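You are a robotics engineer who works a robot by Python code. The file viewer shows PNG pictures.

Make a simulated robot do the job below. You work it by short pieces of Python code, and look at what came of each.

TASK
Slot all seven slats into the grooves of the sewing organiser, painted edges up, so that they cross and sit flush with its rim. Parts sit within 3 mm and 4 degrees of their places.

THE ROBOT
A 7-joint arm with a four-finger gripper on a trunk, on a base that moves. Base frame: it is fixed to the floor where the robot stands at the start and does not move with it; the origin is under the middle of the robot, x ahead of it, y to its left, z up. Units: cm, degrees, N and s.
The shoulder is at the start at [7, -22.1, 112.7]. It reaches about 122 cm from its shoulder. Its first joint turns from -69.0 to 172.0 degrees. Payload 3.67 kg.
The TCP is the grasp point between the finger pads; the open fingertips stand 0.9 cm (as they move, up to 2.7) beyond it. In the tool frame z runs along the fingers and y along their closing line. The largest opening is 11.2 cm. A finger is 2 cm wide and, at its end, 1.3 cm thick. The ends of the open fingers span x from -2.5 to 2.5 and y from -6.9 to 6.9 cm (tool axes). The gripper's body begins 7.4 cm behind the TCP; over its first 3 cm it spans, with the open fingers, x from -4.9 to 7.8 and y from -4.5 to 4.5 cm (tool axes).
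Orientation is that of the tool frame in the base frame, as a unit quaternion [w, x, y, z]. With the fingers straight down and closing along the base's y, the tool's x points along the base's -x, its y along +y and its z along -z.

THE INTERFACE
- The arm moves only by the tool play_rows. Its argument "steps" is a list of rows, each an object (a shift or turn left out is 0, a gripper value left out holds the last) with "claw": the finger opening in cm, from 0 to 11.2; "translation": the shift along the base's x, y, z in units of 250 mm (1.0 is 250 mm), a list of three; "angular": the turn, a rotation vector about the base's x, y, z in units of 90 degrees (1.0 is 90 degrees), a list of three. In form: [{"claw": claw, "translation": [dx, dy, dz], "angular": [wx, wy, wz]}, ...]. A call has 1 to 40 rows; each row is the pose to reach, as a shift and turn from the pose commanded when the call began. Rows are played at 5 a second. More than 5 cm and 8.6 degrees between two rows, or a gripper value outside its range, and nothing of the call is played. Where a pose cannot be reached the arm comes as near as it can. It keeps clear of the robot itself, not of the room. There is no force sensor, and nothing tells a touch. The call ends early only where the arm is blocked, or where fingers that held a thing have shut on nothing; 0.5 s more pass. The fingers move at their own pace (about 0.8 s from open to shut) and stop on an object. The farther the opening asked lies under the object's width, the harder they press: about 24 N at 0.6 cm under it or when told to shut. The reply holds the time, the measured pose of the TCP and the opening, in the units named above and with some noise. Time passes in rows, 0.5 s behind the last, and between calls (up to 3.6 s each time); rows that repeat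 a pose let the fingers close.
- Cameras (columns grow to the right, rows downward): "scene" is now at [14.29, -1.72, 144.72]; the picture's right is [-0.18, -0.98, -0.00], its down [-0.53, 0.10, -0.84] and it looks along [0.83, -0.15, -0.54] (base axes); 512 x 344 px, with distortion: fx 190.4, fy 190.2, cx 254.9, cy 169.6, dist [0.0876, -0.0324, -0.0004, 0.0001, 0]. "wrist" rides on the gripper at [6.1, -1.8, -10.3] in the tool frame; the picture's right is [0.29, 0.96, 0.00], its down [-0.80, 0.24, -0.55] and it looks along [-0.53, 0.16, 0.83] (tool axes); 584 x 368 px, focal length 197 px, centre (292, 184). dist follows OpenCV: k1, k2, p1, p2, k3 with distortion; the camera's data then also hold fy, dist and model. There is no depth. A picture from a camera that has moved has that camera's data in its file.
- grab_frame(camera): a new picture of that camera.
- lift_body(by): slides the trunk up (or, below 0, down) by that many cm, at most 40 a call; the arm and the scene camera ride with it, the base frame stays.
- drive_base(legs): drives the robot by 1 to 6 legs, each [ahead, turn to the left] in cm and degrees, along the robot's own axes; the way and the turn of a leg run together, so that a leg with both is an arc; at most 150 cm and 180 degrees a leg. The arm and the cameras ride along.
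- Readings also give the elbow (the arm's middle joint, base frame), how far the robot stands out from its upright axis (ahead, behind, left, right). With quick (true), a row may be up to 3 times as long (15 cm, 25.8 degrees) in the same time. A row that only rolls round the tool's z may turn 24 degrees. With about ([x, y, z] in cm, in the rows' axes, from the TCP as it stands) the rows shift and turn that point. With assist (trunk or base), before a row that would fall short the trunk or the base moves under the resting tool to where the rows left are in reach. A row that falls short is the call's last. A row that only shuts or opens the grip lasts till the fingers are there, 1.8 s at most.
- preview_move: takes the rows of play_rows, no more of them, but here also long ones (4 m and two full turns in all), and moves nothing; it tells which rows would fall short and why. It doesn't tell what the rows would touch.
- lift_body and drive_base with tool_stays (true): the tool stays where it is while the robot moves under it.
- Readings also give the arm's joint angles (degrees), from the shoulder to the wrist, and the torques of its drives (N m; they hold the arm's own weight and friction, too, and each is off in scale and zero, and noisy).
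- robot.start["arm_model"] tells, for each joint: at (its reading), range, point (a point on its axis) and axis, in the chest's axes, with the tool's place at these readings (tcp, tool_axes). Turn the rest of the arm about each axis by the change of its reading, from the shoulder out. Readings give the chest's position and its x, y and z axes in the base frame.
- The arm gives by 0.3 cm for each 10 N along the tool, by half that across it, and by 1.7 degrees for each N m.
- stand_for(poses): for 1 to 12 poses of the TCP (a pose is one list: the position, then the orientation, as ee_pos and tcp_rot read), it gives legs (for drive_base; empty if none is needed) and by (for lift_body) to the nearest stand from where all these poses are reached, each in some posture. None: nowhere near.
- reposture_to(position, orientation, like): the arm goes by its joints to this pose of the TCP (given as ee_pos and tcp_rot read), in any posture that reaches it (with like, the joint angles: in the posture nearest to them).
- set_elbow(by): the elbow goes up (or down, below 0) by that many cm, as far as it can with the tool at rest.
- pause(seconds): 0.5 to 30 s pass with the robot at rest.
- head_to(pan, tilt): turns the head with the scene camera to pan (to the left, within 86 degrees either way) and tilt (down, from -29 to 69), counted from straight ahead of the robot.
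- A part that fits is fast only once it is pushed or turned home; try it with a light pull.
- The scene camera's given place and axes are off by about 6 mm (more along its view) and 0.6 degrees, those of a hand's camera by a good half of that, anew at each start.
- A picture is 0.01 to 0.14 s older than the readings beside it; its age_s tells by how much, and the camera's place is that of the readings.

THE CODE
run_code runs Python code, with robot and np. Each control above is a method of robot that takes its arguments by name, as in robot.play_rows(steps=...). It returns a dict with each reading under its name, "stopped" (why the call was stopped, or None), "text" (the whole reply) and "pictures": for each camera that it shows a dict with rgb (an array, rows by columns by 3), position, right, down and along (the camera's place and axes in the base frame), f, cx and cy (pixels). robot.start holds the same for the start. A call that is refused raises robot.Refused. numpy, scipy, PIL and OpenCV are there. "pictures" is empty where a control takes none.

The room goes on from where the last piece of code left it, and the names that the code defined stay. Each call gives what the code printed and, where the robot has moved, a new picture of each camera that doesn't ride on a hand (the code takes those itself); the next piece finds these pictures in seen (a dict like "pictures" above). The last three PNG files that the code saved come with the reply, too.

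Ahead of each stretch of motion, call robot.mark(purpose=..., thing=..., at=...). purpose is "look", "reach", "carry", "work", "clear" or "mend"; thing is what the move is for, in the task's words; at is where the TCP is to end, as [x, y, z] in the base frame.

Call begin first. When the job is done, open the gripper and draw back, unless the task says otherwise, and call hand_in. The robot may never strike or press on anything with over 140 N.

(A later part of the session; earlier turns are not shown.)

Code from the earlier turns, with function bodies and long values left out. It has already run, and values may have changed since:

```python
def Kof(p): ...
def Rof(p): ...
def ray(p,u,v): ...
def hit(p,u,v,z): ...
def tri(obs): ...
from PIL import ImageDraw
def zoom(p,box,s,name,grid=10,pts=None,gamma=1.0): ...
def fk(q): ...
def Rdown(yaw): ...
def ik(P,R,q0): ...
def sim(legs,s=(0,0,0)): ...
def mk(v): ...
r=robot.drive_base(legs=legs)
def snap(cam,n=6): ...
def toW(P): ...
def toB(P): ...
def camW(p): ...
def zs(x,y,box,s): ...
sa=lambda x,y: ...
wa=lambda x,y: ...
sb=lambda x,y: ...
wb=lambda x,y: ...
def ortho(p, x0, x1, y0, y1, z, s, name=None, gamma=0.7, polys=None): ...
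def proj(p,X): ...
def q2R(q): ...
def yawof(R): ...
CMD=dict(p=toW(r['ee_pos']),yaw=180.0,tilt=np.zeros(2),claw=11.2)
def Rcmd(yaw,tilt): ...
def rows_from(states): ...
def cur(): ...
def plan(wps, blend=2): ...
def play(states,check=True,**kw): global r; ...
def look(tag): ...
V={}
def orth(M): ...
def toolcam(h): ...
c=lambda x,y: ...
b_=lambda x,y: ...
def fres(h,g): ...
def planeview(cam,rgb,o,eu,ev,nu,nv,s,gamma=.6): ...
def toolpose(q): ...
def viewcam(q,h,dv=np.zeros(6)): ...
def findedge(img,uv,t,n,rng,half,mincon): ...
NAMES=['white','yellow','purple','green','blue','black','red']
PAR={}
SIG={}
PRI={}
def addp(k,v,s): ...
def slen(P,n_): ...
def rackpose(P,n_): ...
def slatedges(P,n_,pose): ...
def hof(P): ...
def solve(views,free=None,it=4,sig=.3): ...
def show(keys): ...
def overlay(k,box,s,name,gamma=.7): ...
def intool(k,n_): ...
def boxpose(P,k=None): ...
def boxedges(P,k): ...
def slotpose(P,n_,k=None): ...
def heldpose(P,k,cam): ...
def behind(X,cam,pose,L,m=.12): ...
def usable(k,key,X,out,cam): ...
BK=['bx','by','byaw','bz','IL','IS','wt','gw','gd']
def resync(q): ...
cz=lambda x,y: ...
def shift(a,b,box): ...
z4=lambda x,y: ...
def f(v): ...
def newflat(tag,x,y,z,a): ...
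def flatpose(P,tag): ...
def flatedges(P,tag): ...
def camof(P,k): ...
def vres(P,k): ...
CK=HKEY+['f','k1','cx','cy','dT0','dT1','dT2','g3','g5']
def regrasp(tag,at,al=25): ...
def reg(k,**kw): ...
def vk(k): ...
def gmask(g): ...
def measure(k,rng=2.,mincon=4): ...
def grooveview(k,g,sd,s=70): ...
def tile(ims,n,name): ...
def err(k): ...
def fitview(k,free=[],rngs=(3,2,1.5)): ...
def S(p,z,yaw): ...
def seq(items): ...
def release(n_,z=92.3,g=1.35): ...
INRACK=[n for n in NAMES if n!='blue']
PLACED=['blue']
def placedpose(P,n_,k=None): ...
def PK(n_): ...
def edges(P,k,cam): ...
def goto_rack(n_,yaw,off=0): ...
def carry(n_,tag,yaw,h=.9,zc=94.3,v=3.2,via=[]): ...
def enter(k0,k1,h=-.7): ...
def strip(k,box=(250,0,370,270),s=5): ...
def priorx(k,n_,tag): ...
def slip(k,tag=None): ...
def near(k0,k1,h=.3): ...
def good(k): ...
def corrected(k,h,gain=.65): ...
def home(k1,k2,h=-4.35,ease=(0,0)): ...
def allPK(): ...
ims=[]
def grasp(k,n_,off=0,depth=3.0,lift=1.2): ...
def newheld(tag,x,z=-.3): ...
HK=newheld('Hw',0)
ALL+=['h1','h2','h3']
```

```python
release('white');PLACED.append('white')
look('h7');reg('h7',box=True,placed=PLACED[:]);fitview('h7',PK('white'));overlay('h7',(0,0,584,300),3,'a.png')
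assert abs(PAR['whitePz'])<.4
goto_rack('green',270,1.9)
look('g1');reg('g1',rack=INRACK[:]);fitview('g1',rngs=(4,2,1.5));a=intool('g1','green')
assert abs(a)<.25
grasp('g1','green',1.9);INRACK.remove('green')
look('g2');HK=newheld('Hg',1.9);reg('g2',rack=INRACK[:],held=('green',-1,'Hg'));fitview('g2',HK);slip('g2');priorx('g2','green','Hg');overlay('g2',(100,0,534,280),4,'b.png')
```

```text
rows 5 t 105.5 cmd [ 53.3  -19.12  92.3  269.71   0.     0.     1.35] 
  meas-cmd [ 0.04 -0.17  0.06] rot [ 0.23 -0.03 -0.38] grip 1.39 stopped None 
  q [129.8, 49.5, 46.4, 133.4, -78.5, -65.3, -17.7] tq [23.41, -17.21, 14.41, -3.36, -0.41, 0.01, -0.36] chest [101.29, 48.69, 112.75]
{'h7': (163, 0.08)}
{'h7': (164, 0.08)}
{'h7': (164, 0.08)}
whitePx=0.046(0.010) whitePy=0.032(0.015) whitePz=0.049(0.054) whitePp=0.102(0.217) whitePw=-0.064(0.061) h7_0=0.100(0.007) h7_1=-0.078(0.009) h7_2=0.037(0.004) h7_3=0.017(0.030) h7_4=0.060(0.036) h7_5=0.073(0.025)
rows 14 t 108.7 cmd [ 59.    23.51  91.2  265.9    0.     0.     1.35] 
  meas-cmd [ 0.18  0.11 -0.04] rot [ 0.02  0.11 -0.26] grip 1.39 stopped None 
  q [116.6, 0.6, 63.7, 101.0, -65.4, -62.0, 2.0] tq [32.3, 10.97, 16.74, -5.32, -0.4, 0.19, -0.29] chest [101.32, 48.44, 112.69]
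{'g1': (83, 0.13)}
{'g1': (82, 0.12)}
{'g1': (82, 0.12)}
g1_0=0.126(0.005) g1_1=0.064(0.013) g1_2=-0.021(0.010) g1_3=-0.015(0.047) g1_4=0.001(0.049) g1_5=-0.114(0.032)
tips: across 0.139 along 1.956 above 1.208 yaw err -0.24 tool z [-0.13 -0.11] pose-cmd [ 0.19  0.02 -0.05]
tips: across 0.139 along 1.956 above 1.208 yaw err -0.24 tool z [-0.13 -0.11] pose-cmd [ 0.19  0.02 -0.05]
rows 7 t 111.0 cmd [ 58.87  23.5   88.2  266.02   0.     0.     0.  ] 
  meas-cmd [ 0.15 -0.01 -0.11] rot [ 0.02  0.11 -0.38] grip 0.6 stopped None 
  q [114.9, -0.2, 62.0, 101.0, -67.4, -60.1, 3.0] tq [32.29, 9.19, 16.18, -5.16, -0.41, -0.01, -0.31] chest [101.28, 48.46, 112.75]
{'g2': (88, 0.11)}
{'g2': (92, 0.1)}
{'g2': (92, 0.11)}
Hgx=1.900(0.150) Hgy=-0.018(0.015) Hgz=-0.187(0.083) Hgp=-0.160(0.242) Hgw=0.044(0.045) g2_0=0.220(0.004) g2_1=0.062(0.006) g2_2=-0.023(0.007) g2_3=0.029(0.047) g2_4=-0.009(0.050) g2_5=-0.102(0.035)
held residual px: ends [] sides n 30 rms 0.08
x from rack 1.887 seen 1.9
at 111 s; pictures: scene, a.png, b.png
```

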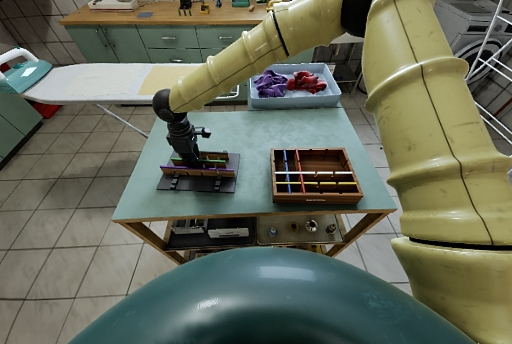

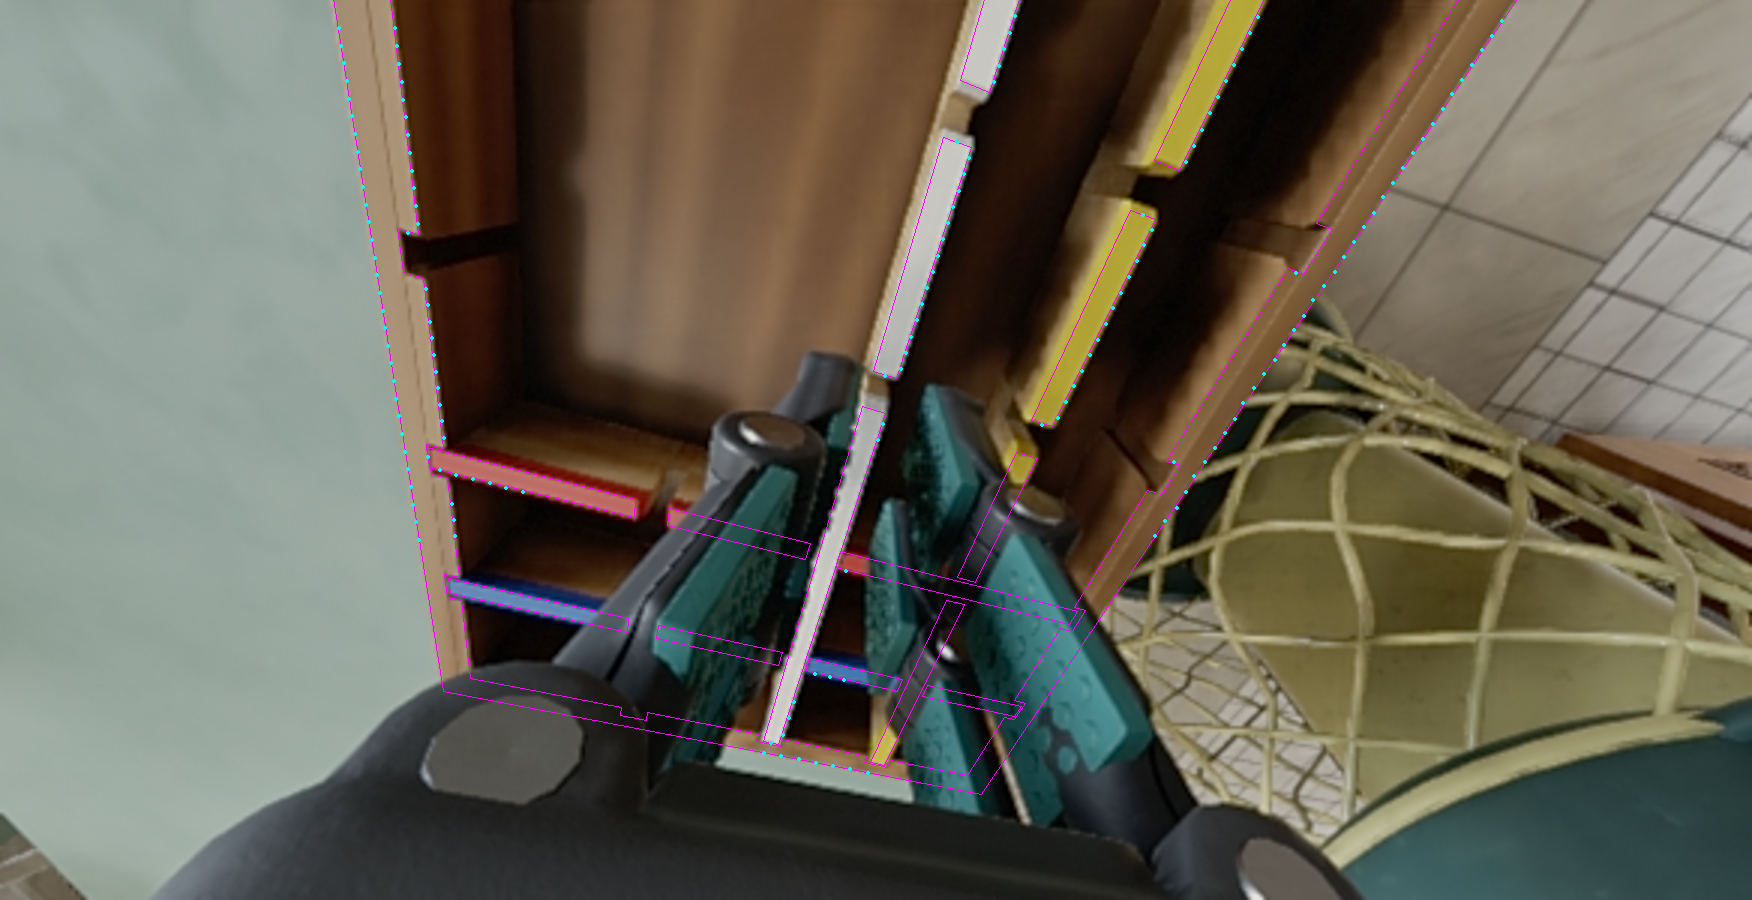

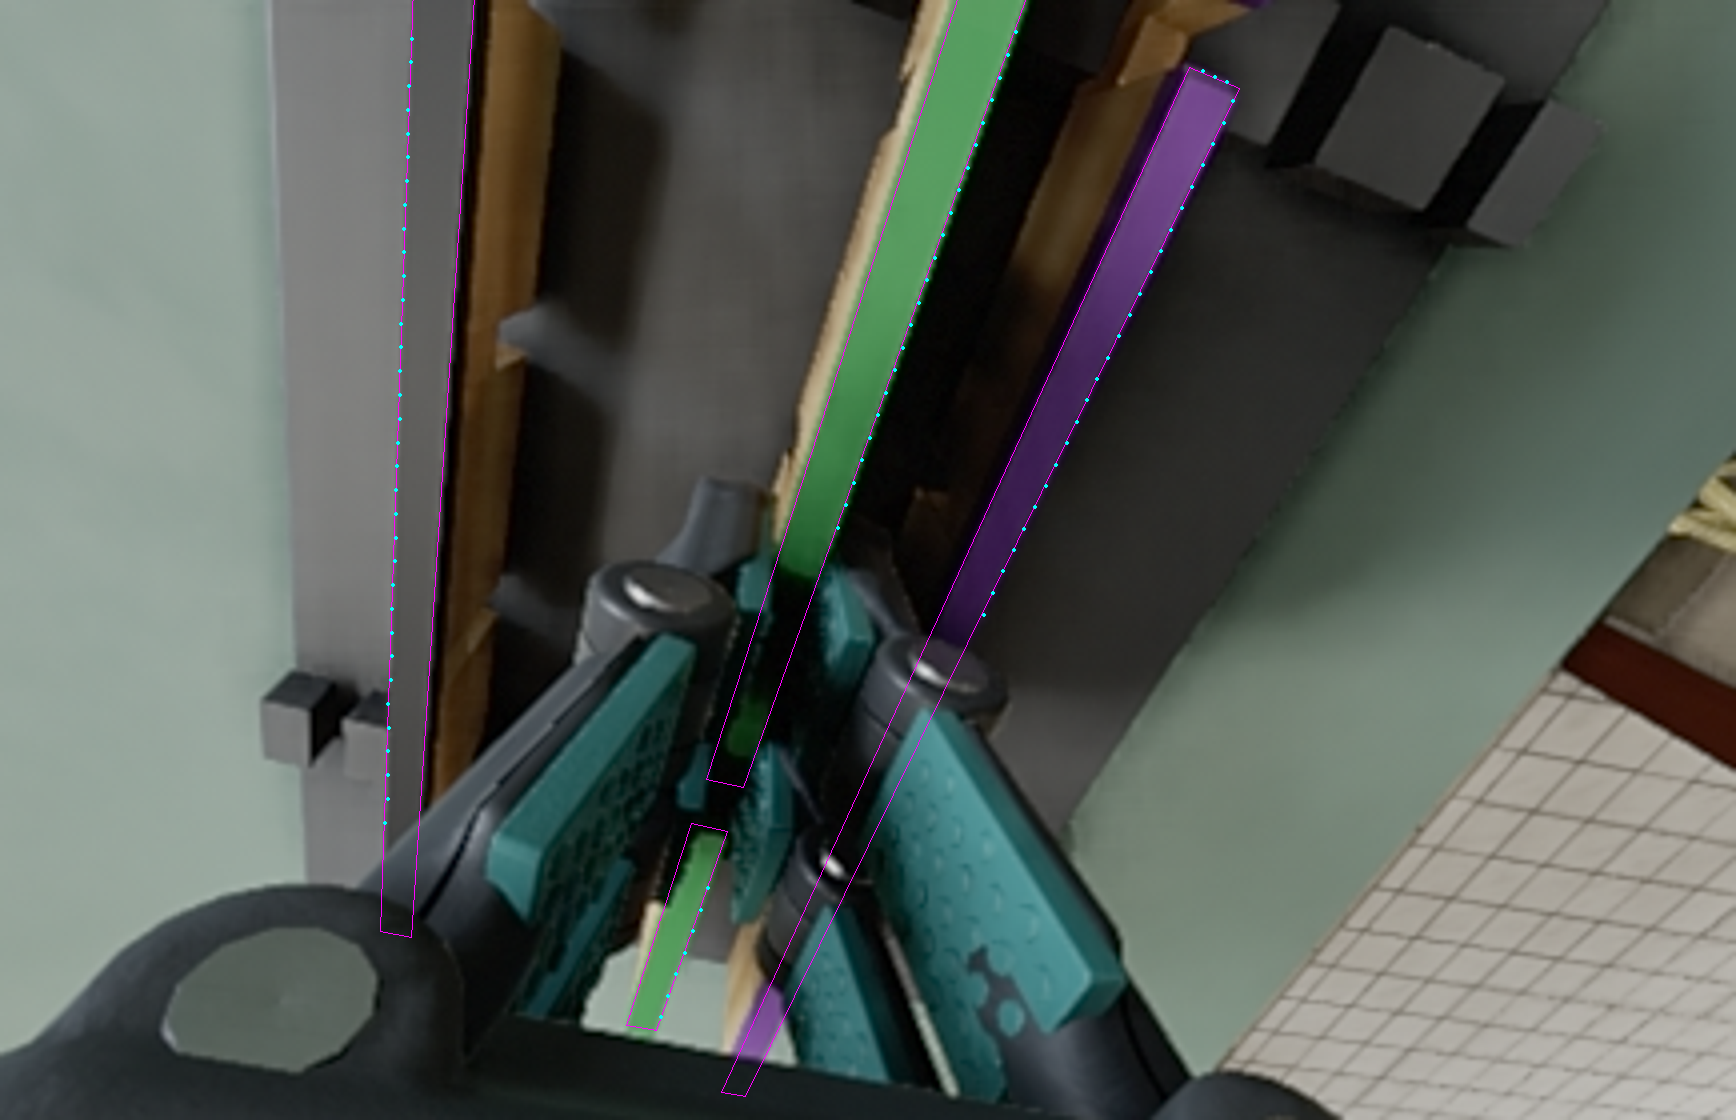

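```python
def priorx(k,n_,tag):
    cam=camof(PAR,k);c_,ex,ey=rackpose(PAR,n_);x,y,z=(c_+[0,0,1.2]-cam['P'])@cam['R'];print('from rack',np.round([x,y,z],3),'seen',round(PAR[tag+'x'],3),round(PAR[tag+'z'],3))
    PRI[tag+'x']=x;SIG[tag+'x']=.05;PRI[tag+'z']=z;SIG[tag+'z']=.04;SIG[tag+'p']=.2;solve([k],free=[tag+c for c in 'xyzpw']);show([tag+c for c in 'xyzpw'])
priorx('g2','green','Hg')
carry('green','Hg',180,h=.8)
look('g3');reg('g3',box=True,placed=PLACED[:],held=('green',-1,'Hg'));fitview('g3');solve(['g2','g3','h7'],free=HK+vk('g3')+allPK());show(HK+allPK());err('g3');slip('g3');overlay('g3',(0,0,584,300),3,'a.png')
tile([strip(k) for k in('g2','g3')],2,'b.png')
```

```text
from rack [ 1.89  0.07 -0.29] seen 1.9 -0.187
{'g2': (92, 0.12)}
Hgx=1.887(0.050) Hgy=-0.032(0.008) Hgz=-0.267(0.038) Hgp=-0.094(0.180) Hgw=0.033(0.040)
rows 20 t 115.5 cmd [ 56.54 -20.43  92.55 179.56   0.     0.     0.  ] 
  meas-cmd [-0.15 -0.18 -0.18] rot [-0.09 -0.07  0.11] grip 0.6 stopped None 
  q [140.0, 39.9, 31.6, 129.3, -70.5, -53.4, 64.0] tq [24.79, -16.55, 13.65, -4.49, -0.36, 0.0, -0.38] chest [101.25, 48.46, 112.73]
{'g3': (310, 0.21)}
{'g3': (309, 0.22)}
{'g3': (309, 0.22)}
g3_0=0.040(0.003) g3_1=0.088(0.005) g3_2=-0.026(0.003) g3_3=-0.015(0.020) g3_4=0.038(0.026) g3_5=0.081(0.012)
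{'g2': (92, 0.12), 'g3': (309, 0.08), 'h7': (164, 0.08)}
Hgx=1.879(0.030) Hgy=-0.030(0.007) Hgz=-0.271(0.033) Hgp=-0.090(0.176) Hgw=0.036(0.037) bluePx=0.044(0.025) bluePy=-0.021(0.013) bluePz=0.018(0.030) bluePp=-0.035(0.159) bluePw=-0.031(0.120) yellowPx=-0.035(0.007) yellowPy=-0.004(0.013) yellowPz=-0.002(0.020) yellowPp=0.042(0.091) yellowPw=0.069(0.035) redPx=-0.032(0.027) redPy=-0.110(0.022) redPz=-0.026(0.050) redPp=-0.065(0.191) redPw=0.031(0.099) whitePx=0.048(0.004) whitePy=0.040(0.012) whitePz=0.011(0.014) whitePp=-0.039(0.079) whitePw=-0.011(0.027)
green bottom edge off slot: dx -0.145 dy -0.093 height 0.703 yaw 0.07 | tool tilt [-0.14 -0.13] slat tilt [-0.14 -0.22] pose-cmd [-0.17 -0.08 -0.09]
held residual px: ends [0.02] sides n 31 rms 0.22
at 115 s; pictures: scene, a.png, b.png
```

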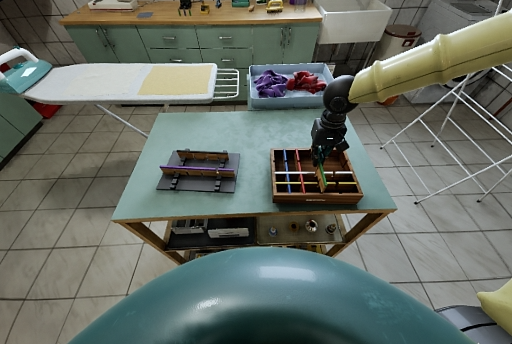

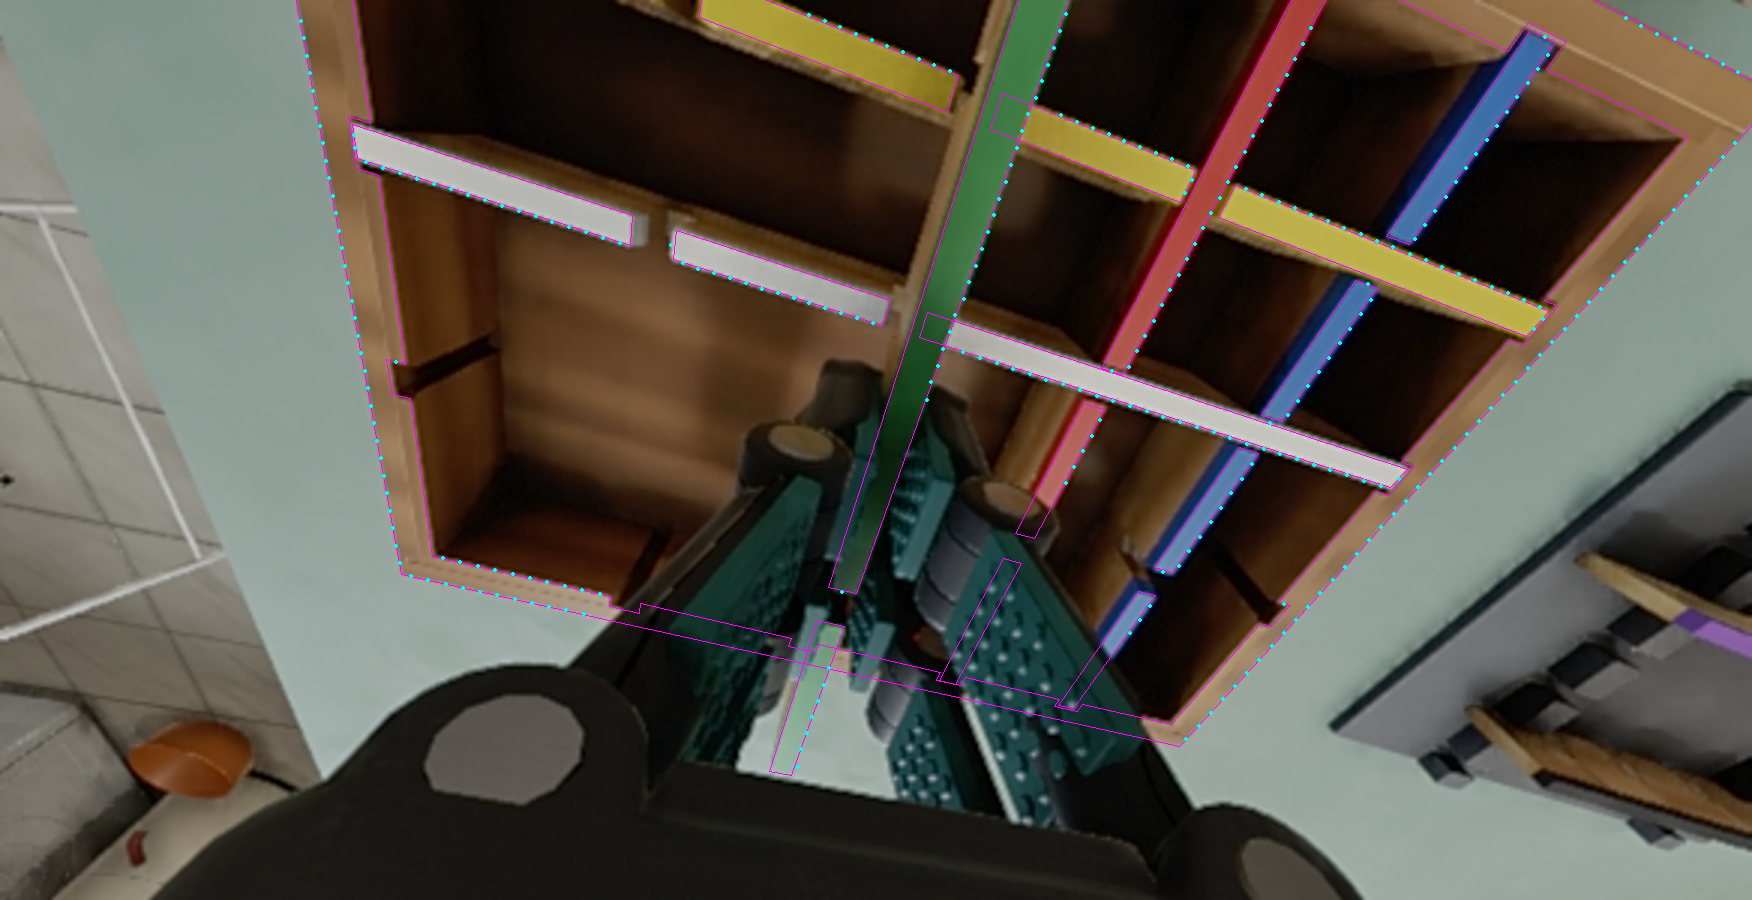

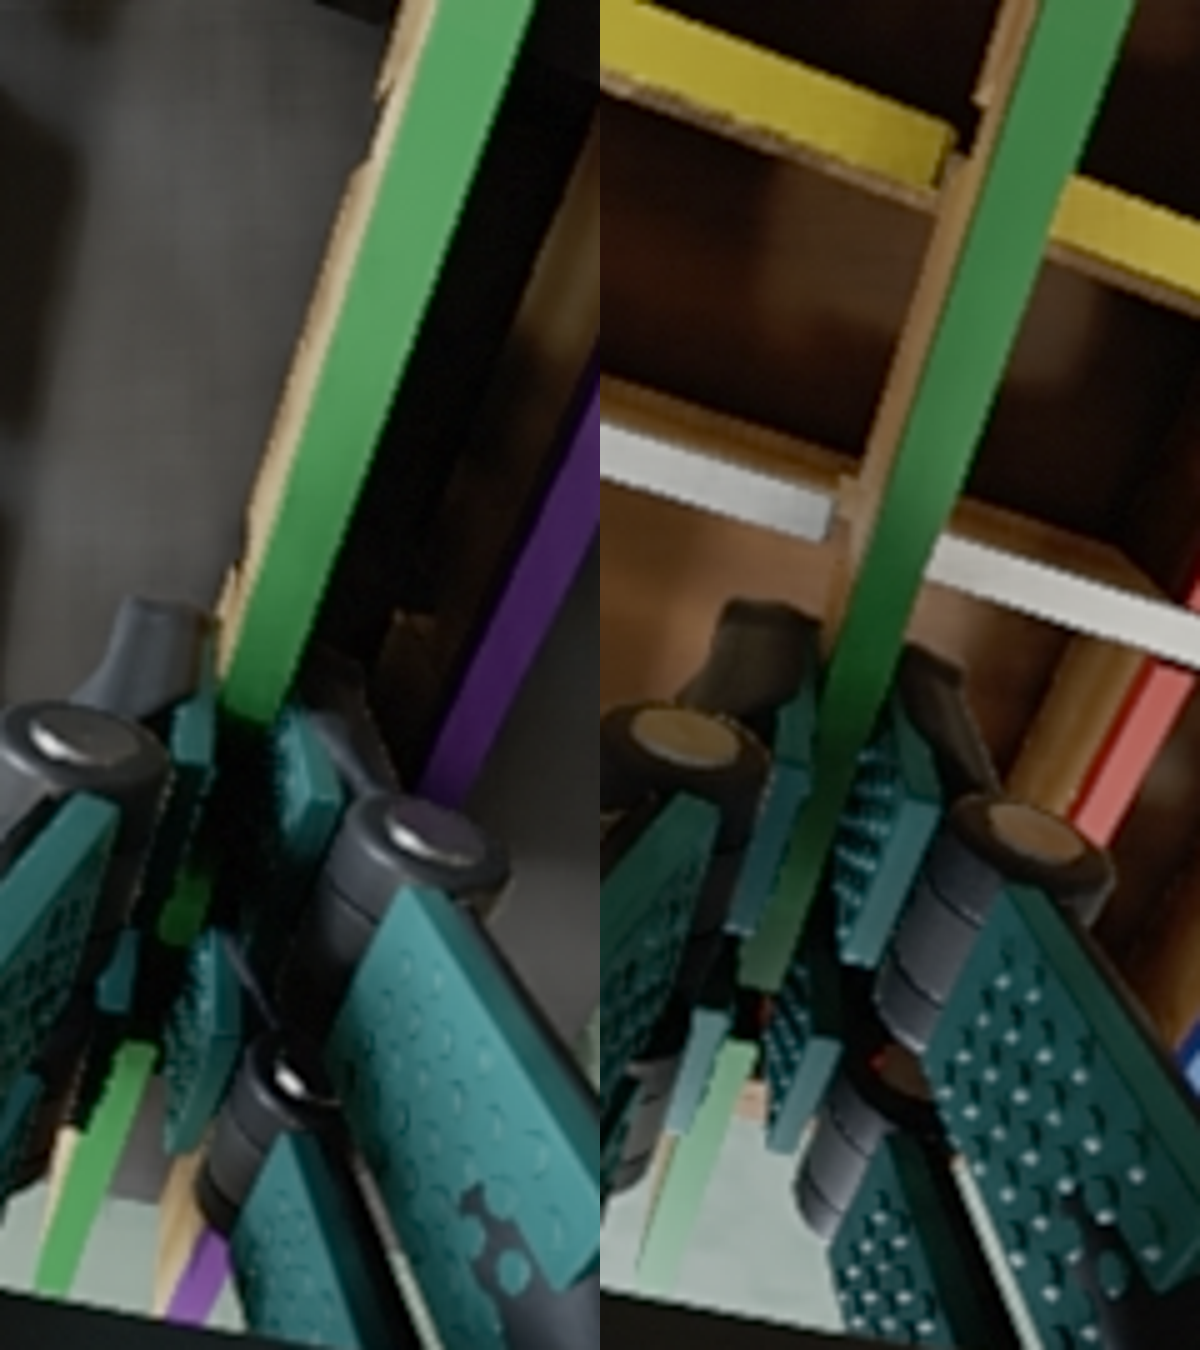

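```python
near('g3','g4')
if good('g4'):
    ok=enter('g4','g5');print(ok);overlay('g5',(0,0,584,300),3,'a.png')
    if ok and abs(r['joint torques'][5])<.8: print(home('g5','g6'));overlay('g6',(0,0,584,300),3,'a.png')
```

```text
green bottom edge off slot: dx -0.145 dy -0.093 height 0.703 yaw 0.07 | tool tilt [-0.14 -0.13] slat tilt [-0.14 -0.22] pose-cmd [-0.17 -0.08 -0.09]
rows 3 t 116.3 cmd [ 56.65 -20.36  92.15 179.56   0.     0.     0.  ] 
  meas-cmd [-0.12 -0.04  0.02] rot [-0.09 -0.07  0.11] grip 0.6 stopped None 
  q [139.6, 39.5, 31.6, 129.2, -70.7, -53.0, 64.2] tq [24.76, -16.65, 12.96, -3.91, -0.48, 0.25, -0.31] chest [101.24, 48.44, 112.73]
{'g4': (313, 0.08)}
{'g4': (315, 0.08)}
{'g4': (315, 0.08)}
g4_0=0.074(0.003) g4_1=0.110(0.005) g4_2=0.064(0.003) g4_3=-0.030(0.018) g4_4=-0.106(0.024) g4_5=0.076(0.011)
green bottom edge off slot: dx -0.019 dy 0.062 height 0.338 yaw 0.09 | tool tilt [-0.17 -0.09] slat tilt [-0.17 -0.18] pose-cmd [-0.14  0.01 -0.06]
green bottom edge off slot: dx -0.019 dy 0.062 height 0.338 yaw 0.09 | tool tilt [-0.17 -0.09] slat tilt [-0.17 -0.18] pose-cmd [-0.14  0.01 -0.06]
rows 5 t 117.6 cmd [ 56.66 -20.41  91.11 179.56   0.     0.     0.  ] 
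  meas-cmd [ 0.04 -0.08  0.07] rot [-0.18 -0.14  0.03] grip 0.6 stopped None 
  q [138.9, 39.1, 31.0, 129.2, -71.6, -52.1, 64.7] tq [24.8, -17.15, 12.86, -4.49, -0.41, 0.26, -0.38] chest [101.26, 48.45, 112.74]
{'g5': (312, 0.13)}
{'g5': (313, 0.14)}
{'g5': (313, 0.14)}
g5_0=0.132(0.003) g5_1=0.145(0.004) g5_2=-0.083(0.002) g5_3=0.058(0.018) g5_4=-0.029(0.024) g5_5=-0.092(0.011)
green bottom edge off slot: dx 0.029 dy 0.013 height -0.526 yaw 0.02 | tool tilt [-0.21 -0.21] slat tilt [-0.21 -0.3 ] pose-cmd [-0.11  0.01  0.12]
held residual px: ends [0.02] sides n 32 rms 0.26
True
green bottom edge off slot: dx 0.029 dy 0.013 height -0.526 yaw 0.02 | tool tilt [-0.21 -0.21] slat tilt [-0.21 -0.3 ] pose-cmd [-0.11  0.01  0.12]
rows 7 t 119.1 cmd [ 56.66 -20.41  87.28 179.56   0.     0.     0.  ] 
  meas-cmd [-0.1  -0.    0.04] rot [-0.23  0.11 -0.06] grip 0.6 stopped None 
  q [135.3, 37.7, 29.7, 128.9, -75.5, -48.9, 67.1] tq [24.38, -15.38, 11.63, -3.09, -0.48, 0.75, -0.43] chest [101.24, 48.47, 112.7]
{'g6': (310, 0.29)}
{'g6': (308, 0.28)}
{'g6': (307, 0.28)}
g6_0=0.104(0.001) g6_1=-0.039(0.003) g6_2=0.145(0.002) g6_3=0.112(0.013) g6_4=-0.118(0.021) g6_5=-0.051(0.009)
green bottom edge off slot: dx 0.047 dy -0.011 height -4.391 yaw -0.03 | tool tilt [-0.22 -0.05] slat tilt [-0.23 -0.14] pose-cmd [-0.09 -0.02  0.07]
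held residual px: ends [0.08] sides n 32 rms 0.57
False
at 119 s; pictures: scene, a.png
```

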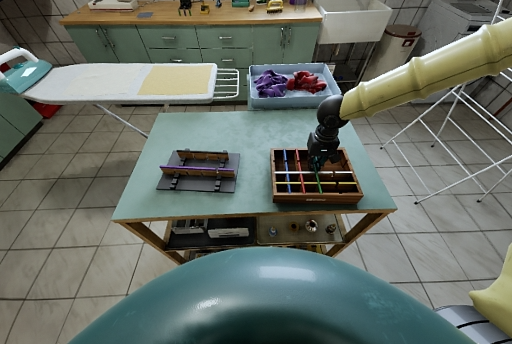

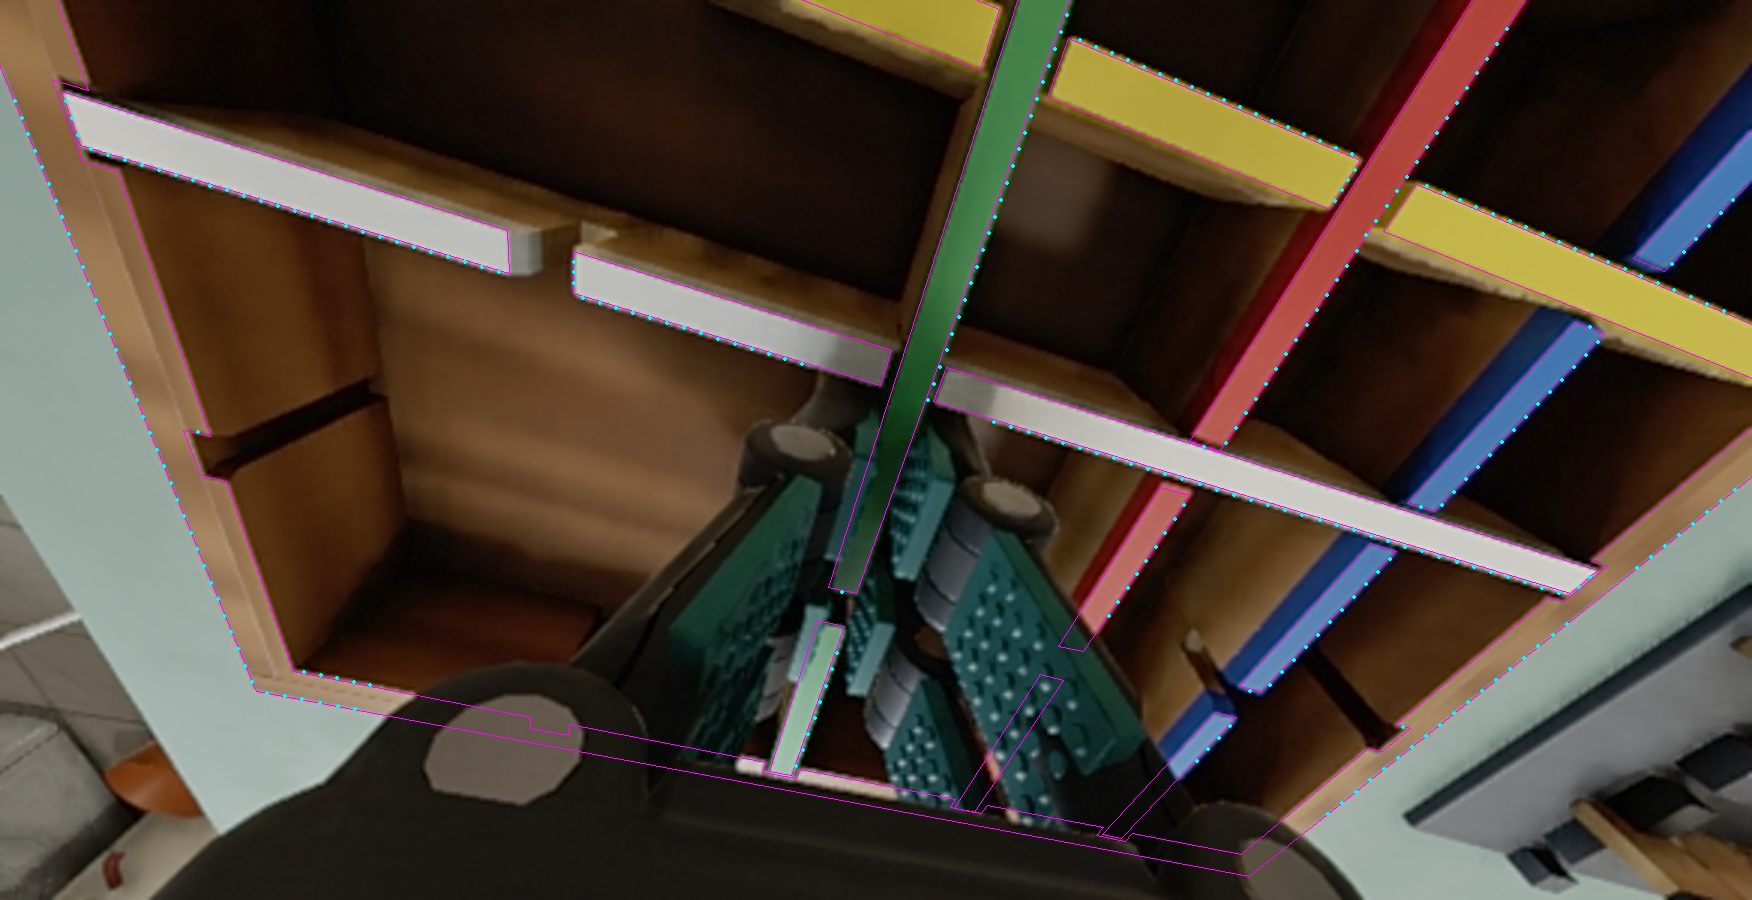

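```python
release('green');PLACED.append('green')
look('g7');reg('g7',box=True,placed=PLACED[:]);fitview('g7',allPK());overlay('g7',(0,0,584,300),3,'a.png')
assert abs(PAR['greenPz'])<.4
off=PAR['S3']-.03
goto_rack('purple',270,off)
look('p1');reg('p1',rack=INRACK[:]);fitview('p1',rngs=(4,2,1.5));a=intool('p1','purple')
assert abs(a)<.25
def descend(k,n_,off,depth=3.0):
    cam=camof(PAR,k);c_,ex,ey=rackpose(PAR,n_);tip=cam['P']+cam['R']@np.array([0,0,2.7]);d=c_+off*ey-[0,0,depth]-tip
    ya=(yawof(cam['R'])-np.degrees(np.arctan2(ey[1],ey[0]))+90)%180-90
    play(plan([dict(d=[d[0]*.7,d[1]*.7,-1],yaw=CMD['yaw']-.5*ya,n=1),dict(d=[0,0,d[2]+1],v=1.6)],blend=1))
descend('p1','purple',off)
look('p1b');reg('p1b',rack=INRACK[:]);fitview('p1b');intool('p1b','purple');print(PAR['S3']);overlay('p1b',(100,0,534,280),4,'b.png')
```

```text
rows 5 t 120.8 cmd [ 56.66 -20.41  92.3  179.56   0.     0.     1.35] 
  meas-cmd [ 0.12 -0.04 -0.01] rot [-0.07  0.09  0.03] grip 1.39 stopped None 
  q [139.5, 39.9, 31.9, 128.9, -70.4, -53.5, 63.7] tq [24.43, -17.84, 13.53, -4.56, -0.37, 0.01, -0.32] chest [101.24, 48.44, 112.73]
{'g7': (281, 0.06)}
{'g7': (280, 0.06)}
{'g7': (278, 0.06)}
bluePx=0.017(0.028) bluePy=-0.017(0.013) bluePz=-0.011(0.036) bluePp=-0.048(0.162) bluePw=-0.037(0.121) yellowPx=-0.020(0.011) yellowPy=0.006(0.016) yellowPz=-0.022(0.051) yellowPp=0.074(0.202) yellowPw=0.061(0.044) redPx=-0.014(0.039) redPy=-0.094(0.042) redPz=-0.045(0.084) redPp=-0.007(0.231) redPw=-0.010(0.113) whitePx=-0.011(0.009) whitePy=0.016(0.019) whitePz=0.007(0.018) whitePp=-0.057(0.111) whitePw=-0.062(0.038) greenPx=-0.018(0.034) greenPy=-0.000(0.060) greenPz=0.348(0.278) greenPp=0.046(0.293) greenPw=-0.092(0.084) g7_0=0.060(0.010) g7_1=0.113(0.013) g7_2=0.045(0.005) g7_3=0.003(0.043) g7_4=-0.019(0.033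) g7_5=-0.051(0.026)
rows 14 t 123.9 cmd [ 56.08  20.55  91.2  265.9    0.     0.     1.35] 
  meas-cmd [-0.29  0.21  0.06] rot [-0.11  0.02 -0.15] grip 1.39 stopped None 
  q [118.3, 3.2, 63.5, 107.7, -67.1, -60.4, 5.9] tq [31.68, 9.77, 15.88, -4.99, -0.44, 0.23, -0.37] chest [101.22, 48.63, 112.66]
{'p1': (49, 0.13)}
{'p1': (51, 0.12)}
{'p1': (51, 0.12)}
p1_0=0.267(0.007) p1_1=0.047(0.050) p1_2=0.010(0.011) p1_3=0.010(0.048) p1_4=-0.017(0.049) p1_5=-0.061(0.034)
tips: across -0.251 along -1.081 above 1.326 yaw err -0.19 tool z [-0.03 -0.  ] pose-cmd [-0.2   0.13  0.07]
Traceback (most recent call last):
  File "code58", line 8, in <module>
    assert abs(a)<.25
           ^^^^^^^^^^
AssertionError
at 124 s; pictures: scene, a.png
```

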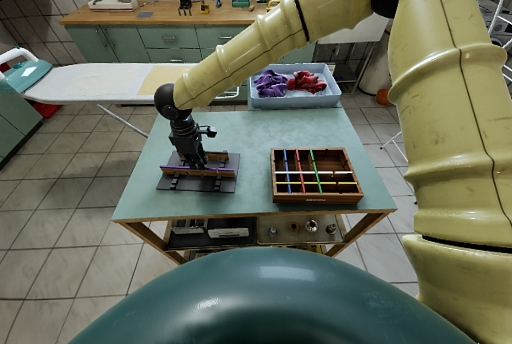

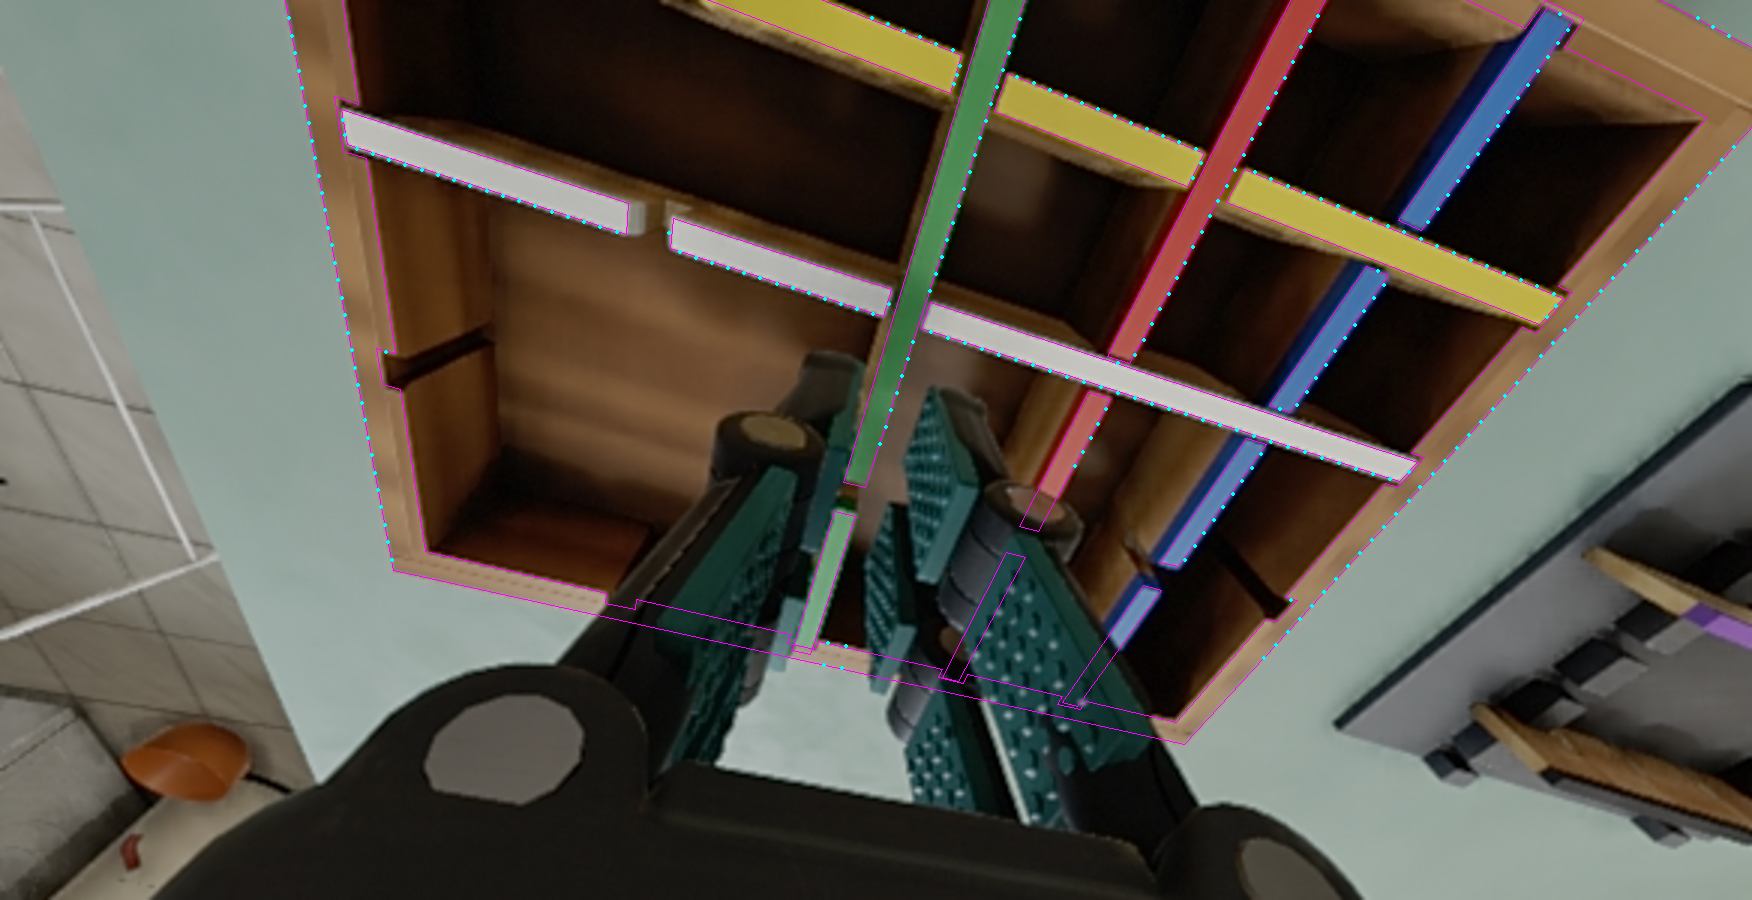

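```python
def descend(k,n_,off,depth=3.0):
    cam=camof(PAR,k);c_,ex,ey=rackpose(PAR,n_);tip=cam['P']+cam['R']@np.array([0,0,2.7]);d=c_+off*ey-[0,0,depth]-tip
    ya=(yawof(cam['R'])-np.degrees(np.arctan2(ey[1],ey[0]))+90)%180-90
    play(plan([dict(d=[d[0]*.7,d[1]*.7,-1],yaw=CMD['yaw']-.5*ya,n=1.3),dict(d=[0,0,d[2]+1],v=1.6)],blend=1))
overlay('p1',(200,0,420,280),5,'a.png')
descend('p1','purple',off)
look('p1b');reg('p1b',rack=INRACK[:]);fitview('p1b');intool('p1b','purple');print(PAR['S3']);overlay('p1b',(200,0,420,280),5,'b.png')
```

```text
rows 5 t 125.3 cmd [ 56.22  20.46  86.88 266.     0.     0.     1.35] 
  meas-cmd [ 0.03 -0.03  0.15] rot [ 0.    0.   -0.24] grip 1.39 stopped None 
  q [115.7, 2.0, 60.7, 107.2, -70.1, -57.6, 6.9] tq [31.55, 9.05, 15.45, -4.3, -0.42, 0.13, -0.35] chest [101.37, 48.52, 112.93]
{'p1b': (18, 0.14)}
{'p1b': (30, 0.13)}
{'p1b': (30, 0.13)}
p1b_0=0.179(0.028) p1b_1=-0.054(0.050) p1b_2=0.104(0.042) p1b_3=0.039(0.046) p1b_4=-0.011(0.050) p1b_5=-0.059(0.041)
tips: across 0.145 along -1.268 above -2.895 yaw err -0.27 tool z [-0.02 -0.01] pose-cmd [0.04 0.01 0.17]
-1.1996700260104913
at 125 s; pictures: scene, a.png, b.png
```

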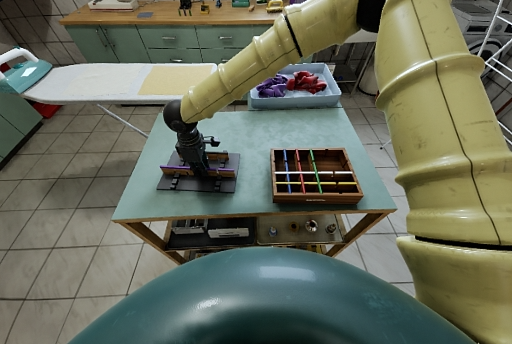

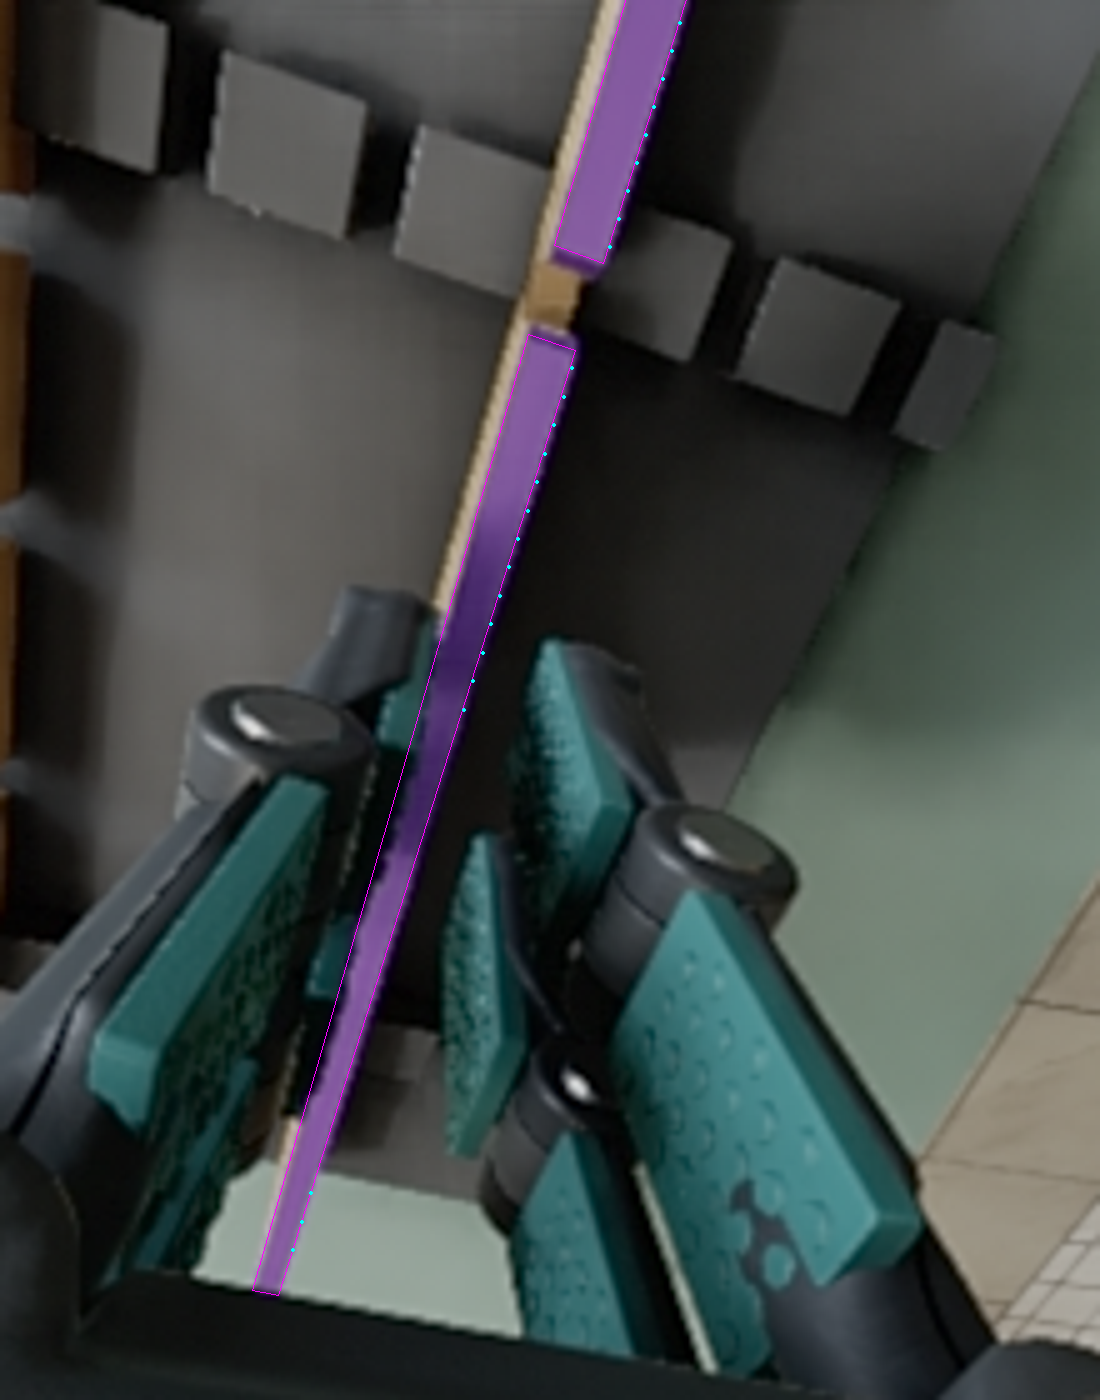

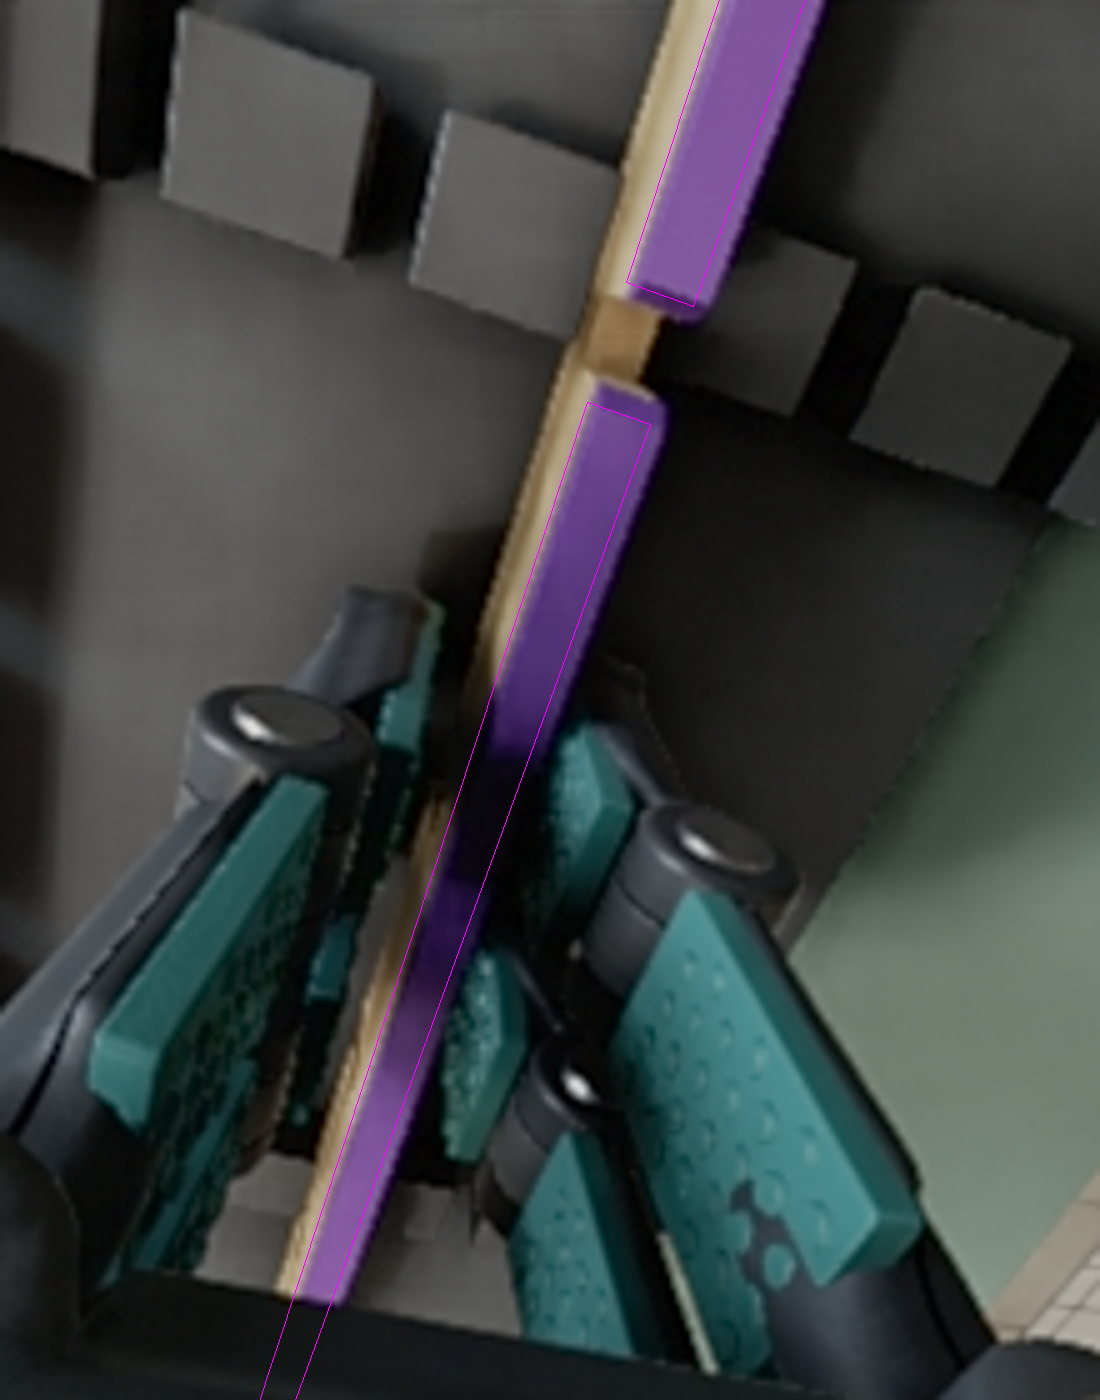

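```python
_usable=usable
def usable(k,key,X,out,cam):
    if key[0]=='purple' and key[1]=='e' and abs((cam['position']-X)@out)<1.5: return True
    return _usable(k,key,X,out,cam)
look('p1c');reg('p1c',rack=INRACK[:])
for k in('p1','p1b','p1c'):
    for i in range(3): SIG[k+'_%d'%i]=.12
    fitview(k,rngs=(6,4,2,1.2));intool(k,'purple')
overlay('p1c',(60,0,420,280),4,'b.png')
```

```text
{'p1': (54, 0.12)}
{'p1': (53, 0.13)}
{'p1': (55, 0.12)}
{'p1': (55, 0.12)}
p1_0=0.269(0.006) p1_1=0.021(0.014) p1_2=0.008(0.011) p1_3=0.009(0.047) p1_4=-0.004(0.050) p1_5=-0.078(0.033)
tips: across -0.248 along -1.106 above 1.323 yaw err -0.21 tool z [-0.04 -0.  ] pose-cmd [-0.2   0.11  0.07]
{'p1b': (60, 0.08)}
{'p1b': (59, 0.1)}
{'p1b': (59, 0.1)}
{'p1b': (59, 0.11)}
p1b_0=0.279(0.004) p1b_1=-0.015(0.006) p1b_2=-0.037(0.008) p1b_3=0.039(0.044) p1b_4=-0.006(0.050) p1b_5=-0.078(0.030)
tips: across 0.242 along -1.222 above -3.037 yaw err -0.29 tool z [-0.03 -0.01] pose-cmd [0.14 0.05 0.02]
{'p1c': (61, 0.1)}
{'p1c': (59, 0.1)}
{'p1c': (59, 0.11)}
{'p1c': (59, 0.1)}
p1c_0=0.279(0.004) p1c_1=-0.015(0.006) p1c_2=-0.037(0.008) p1c_3=0.039(0.044) p1c_4=-0.006(0.050) p1c_5=-0.078(0.030)
tips: across 0.242 along -1.222 above -3.037 yaw err -0.29 tool z [-0.03 -0.01] pose-cmd [0.14 0.05 0.02]
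at 125 s; pictures: b.png
```

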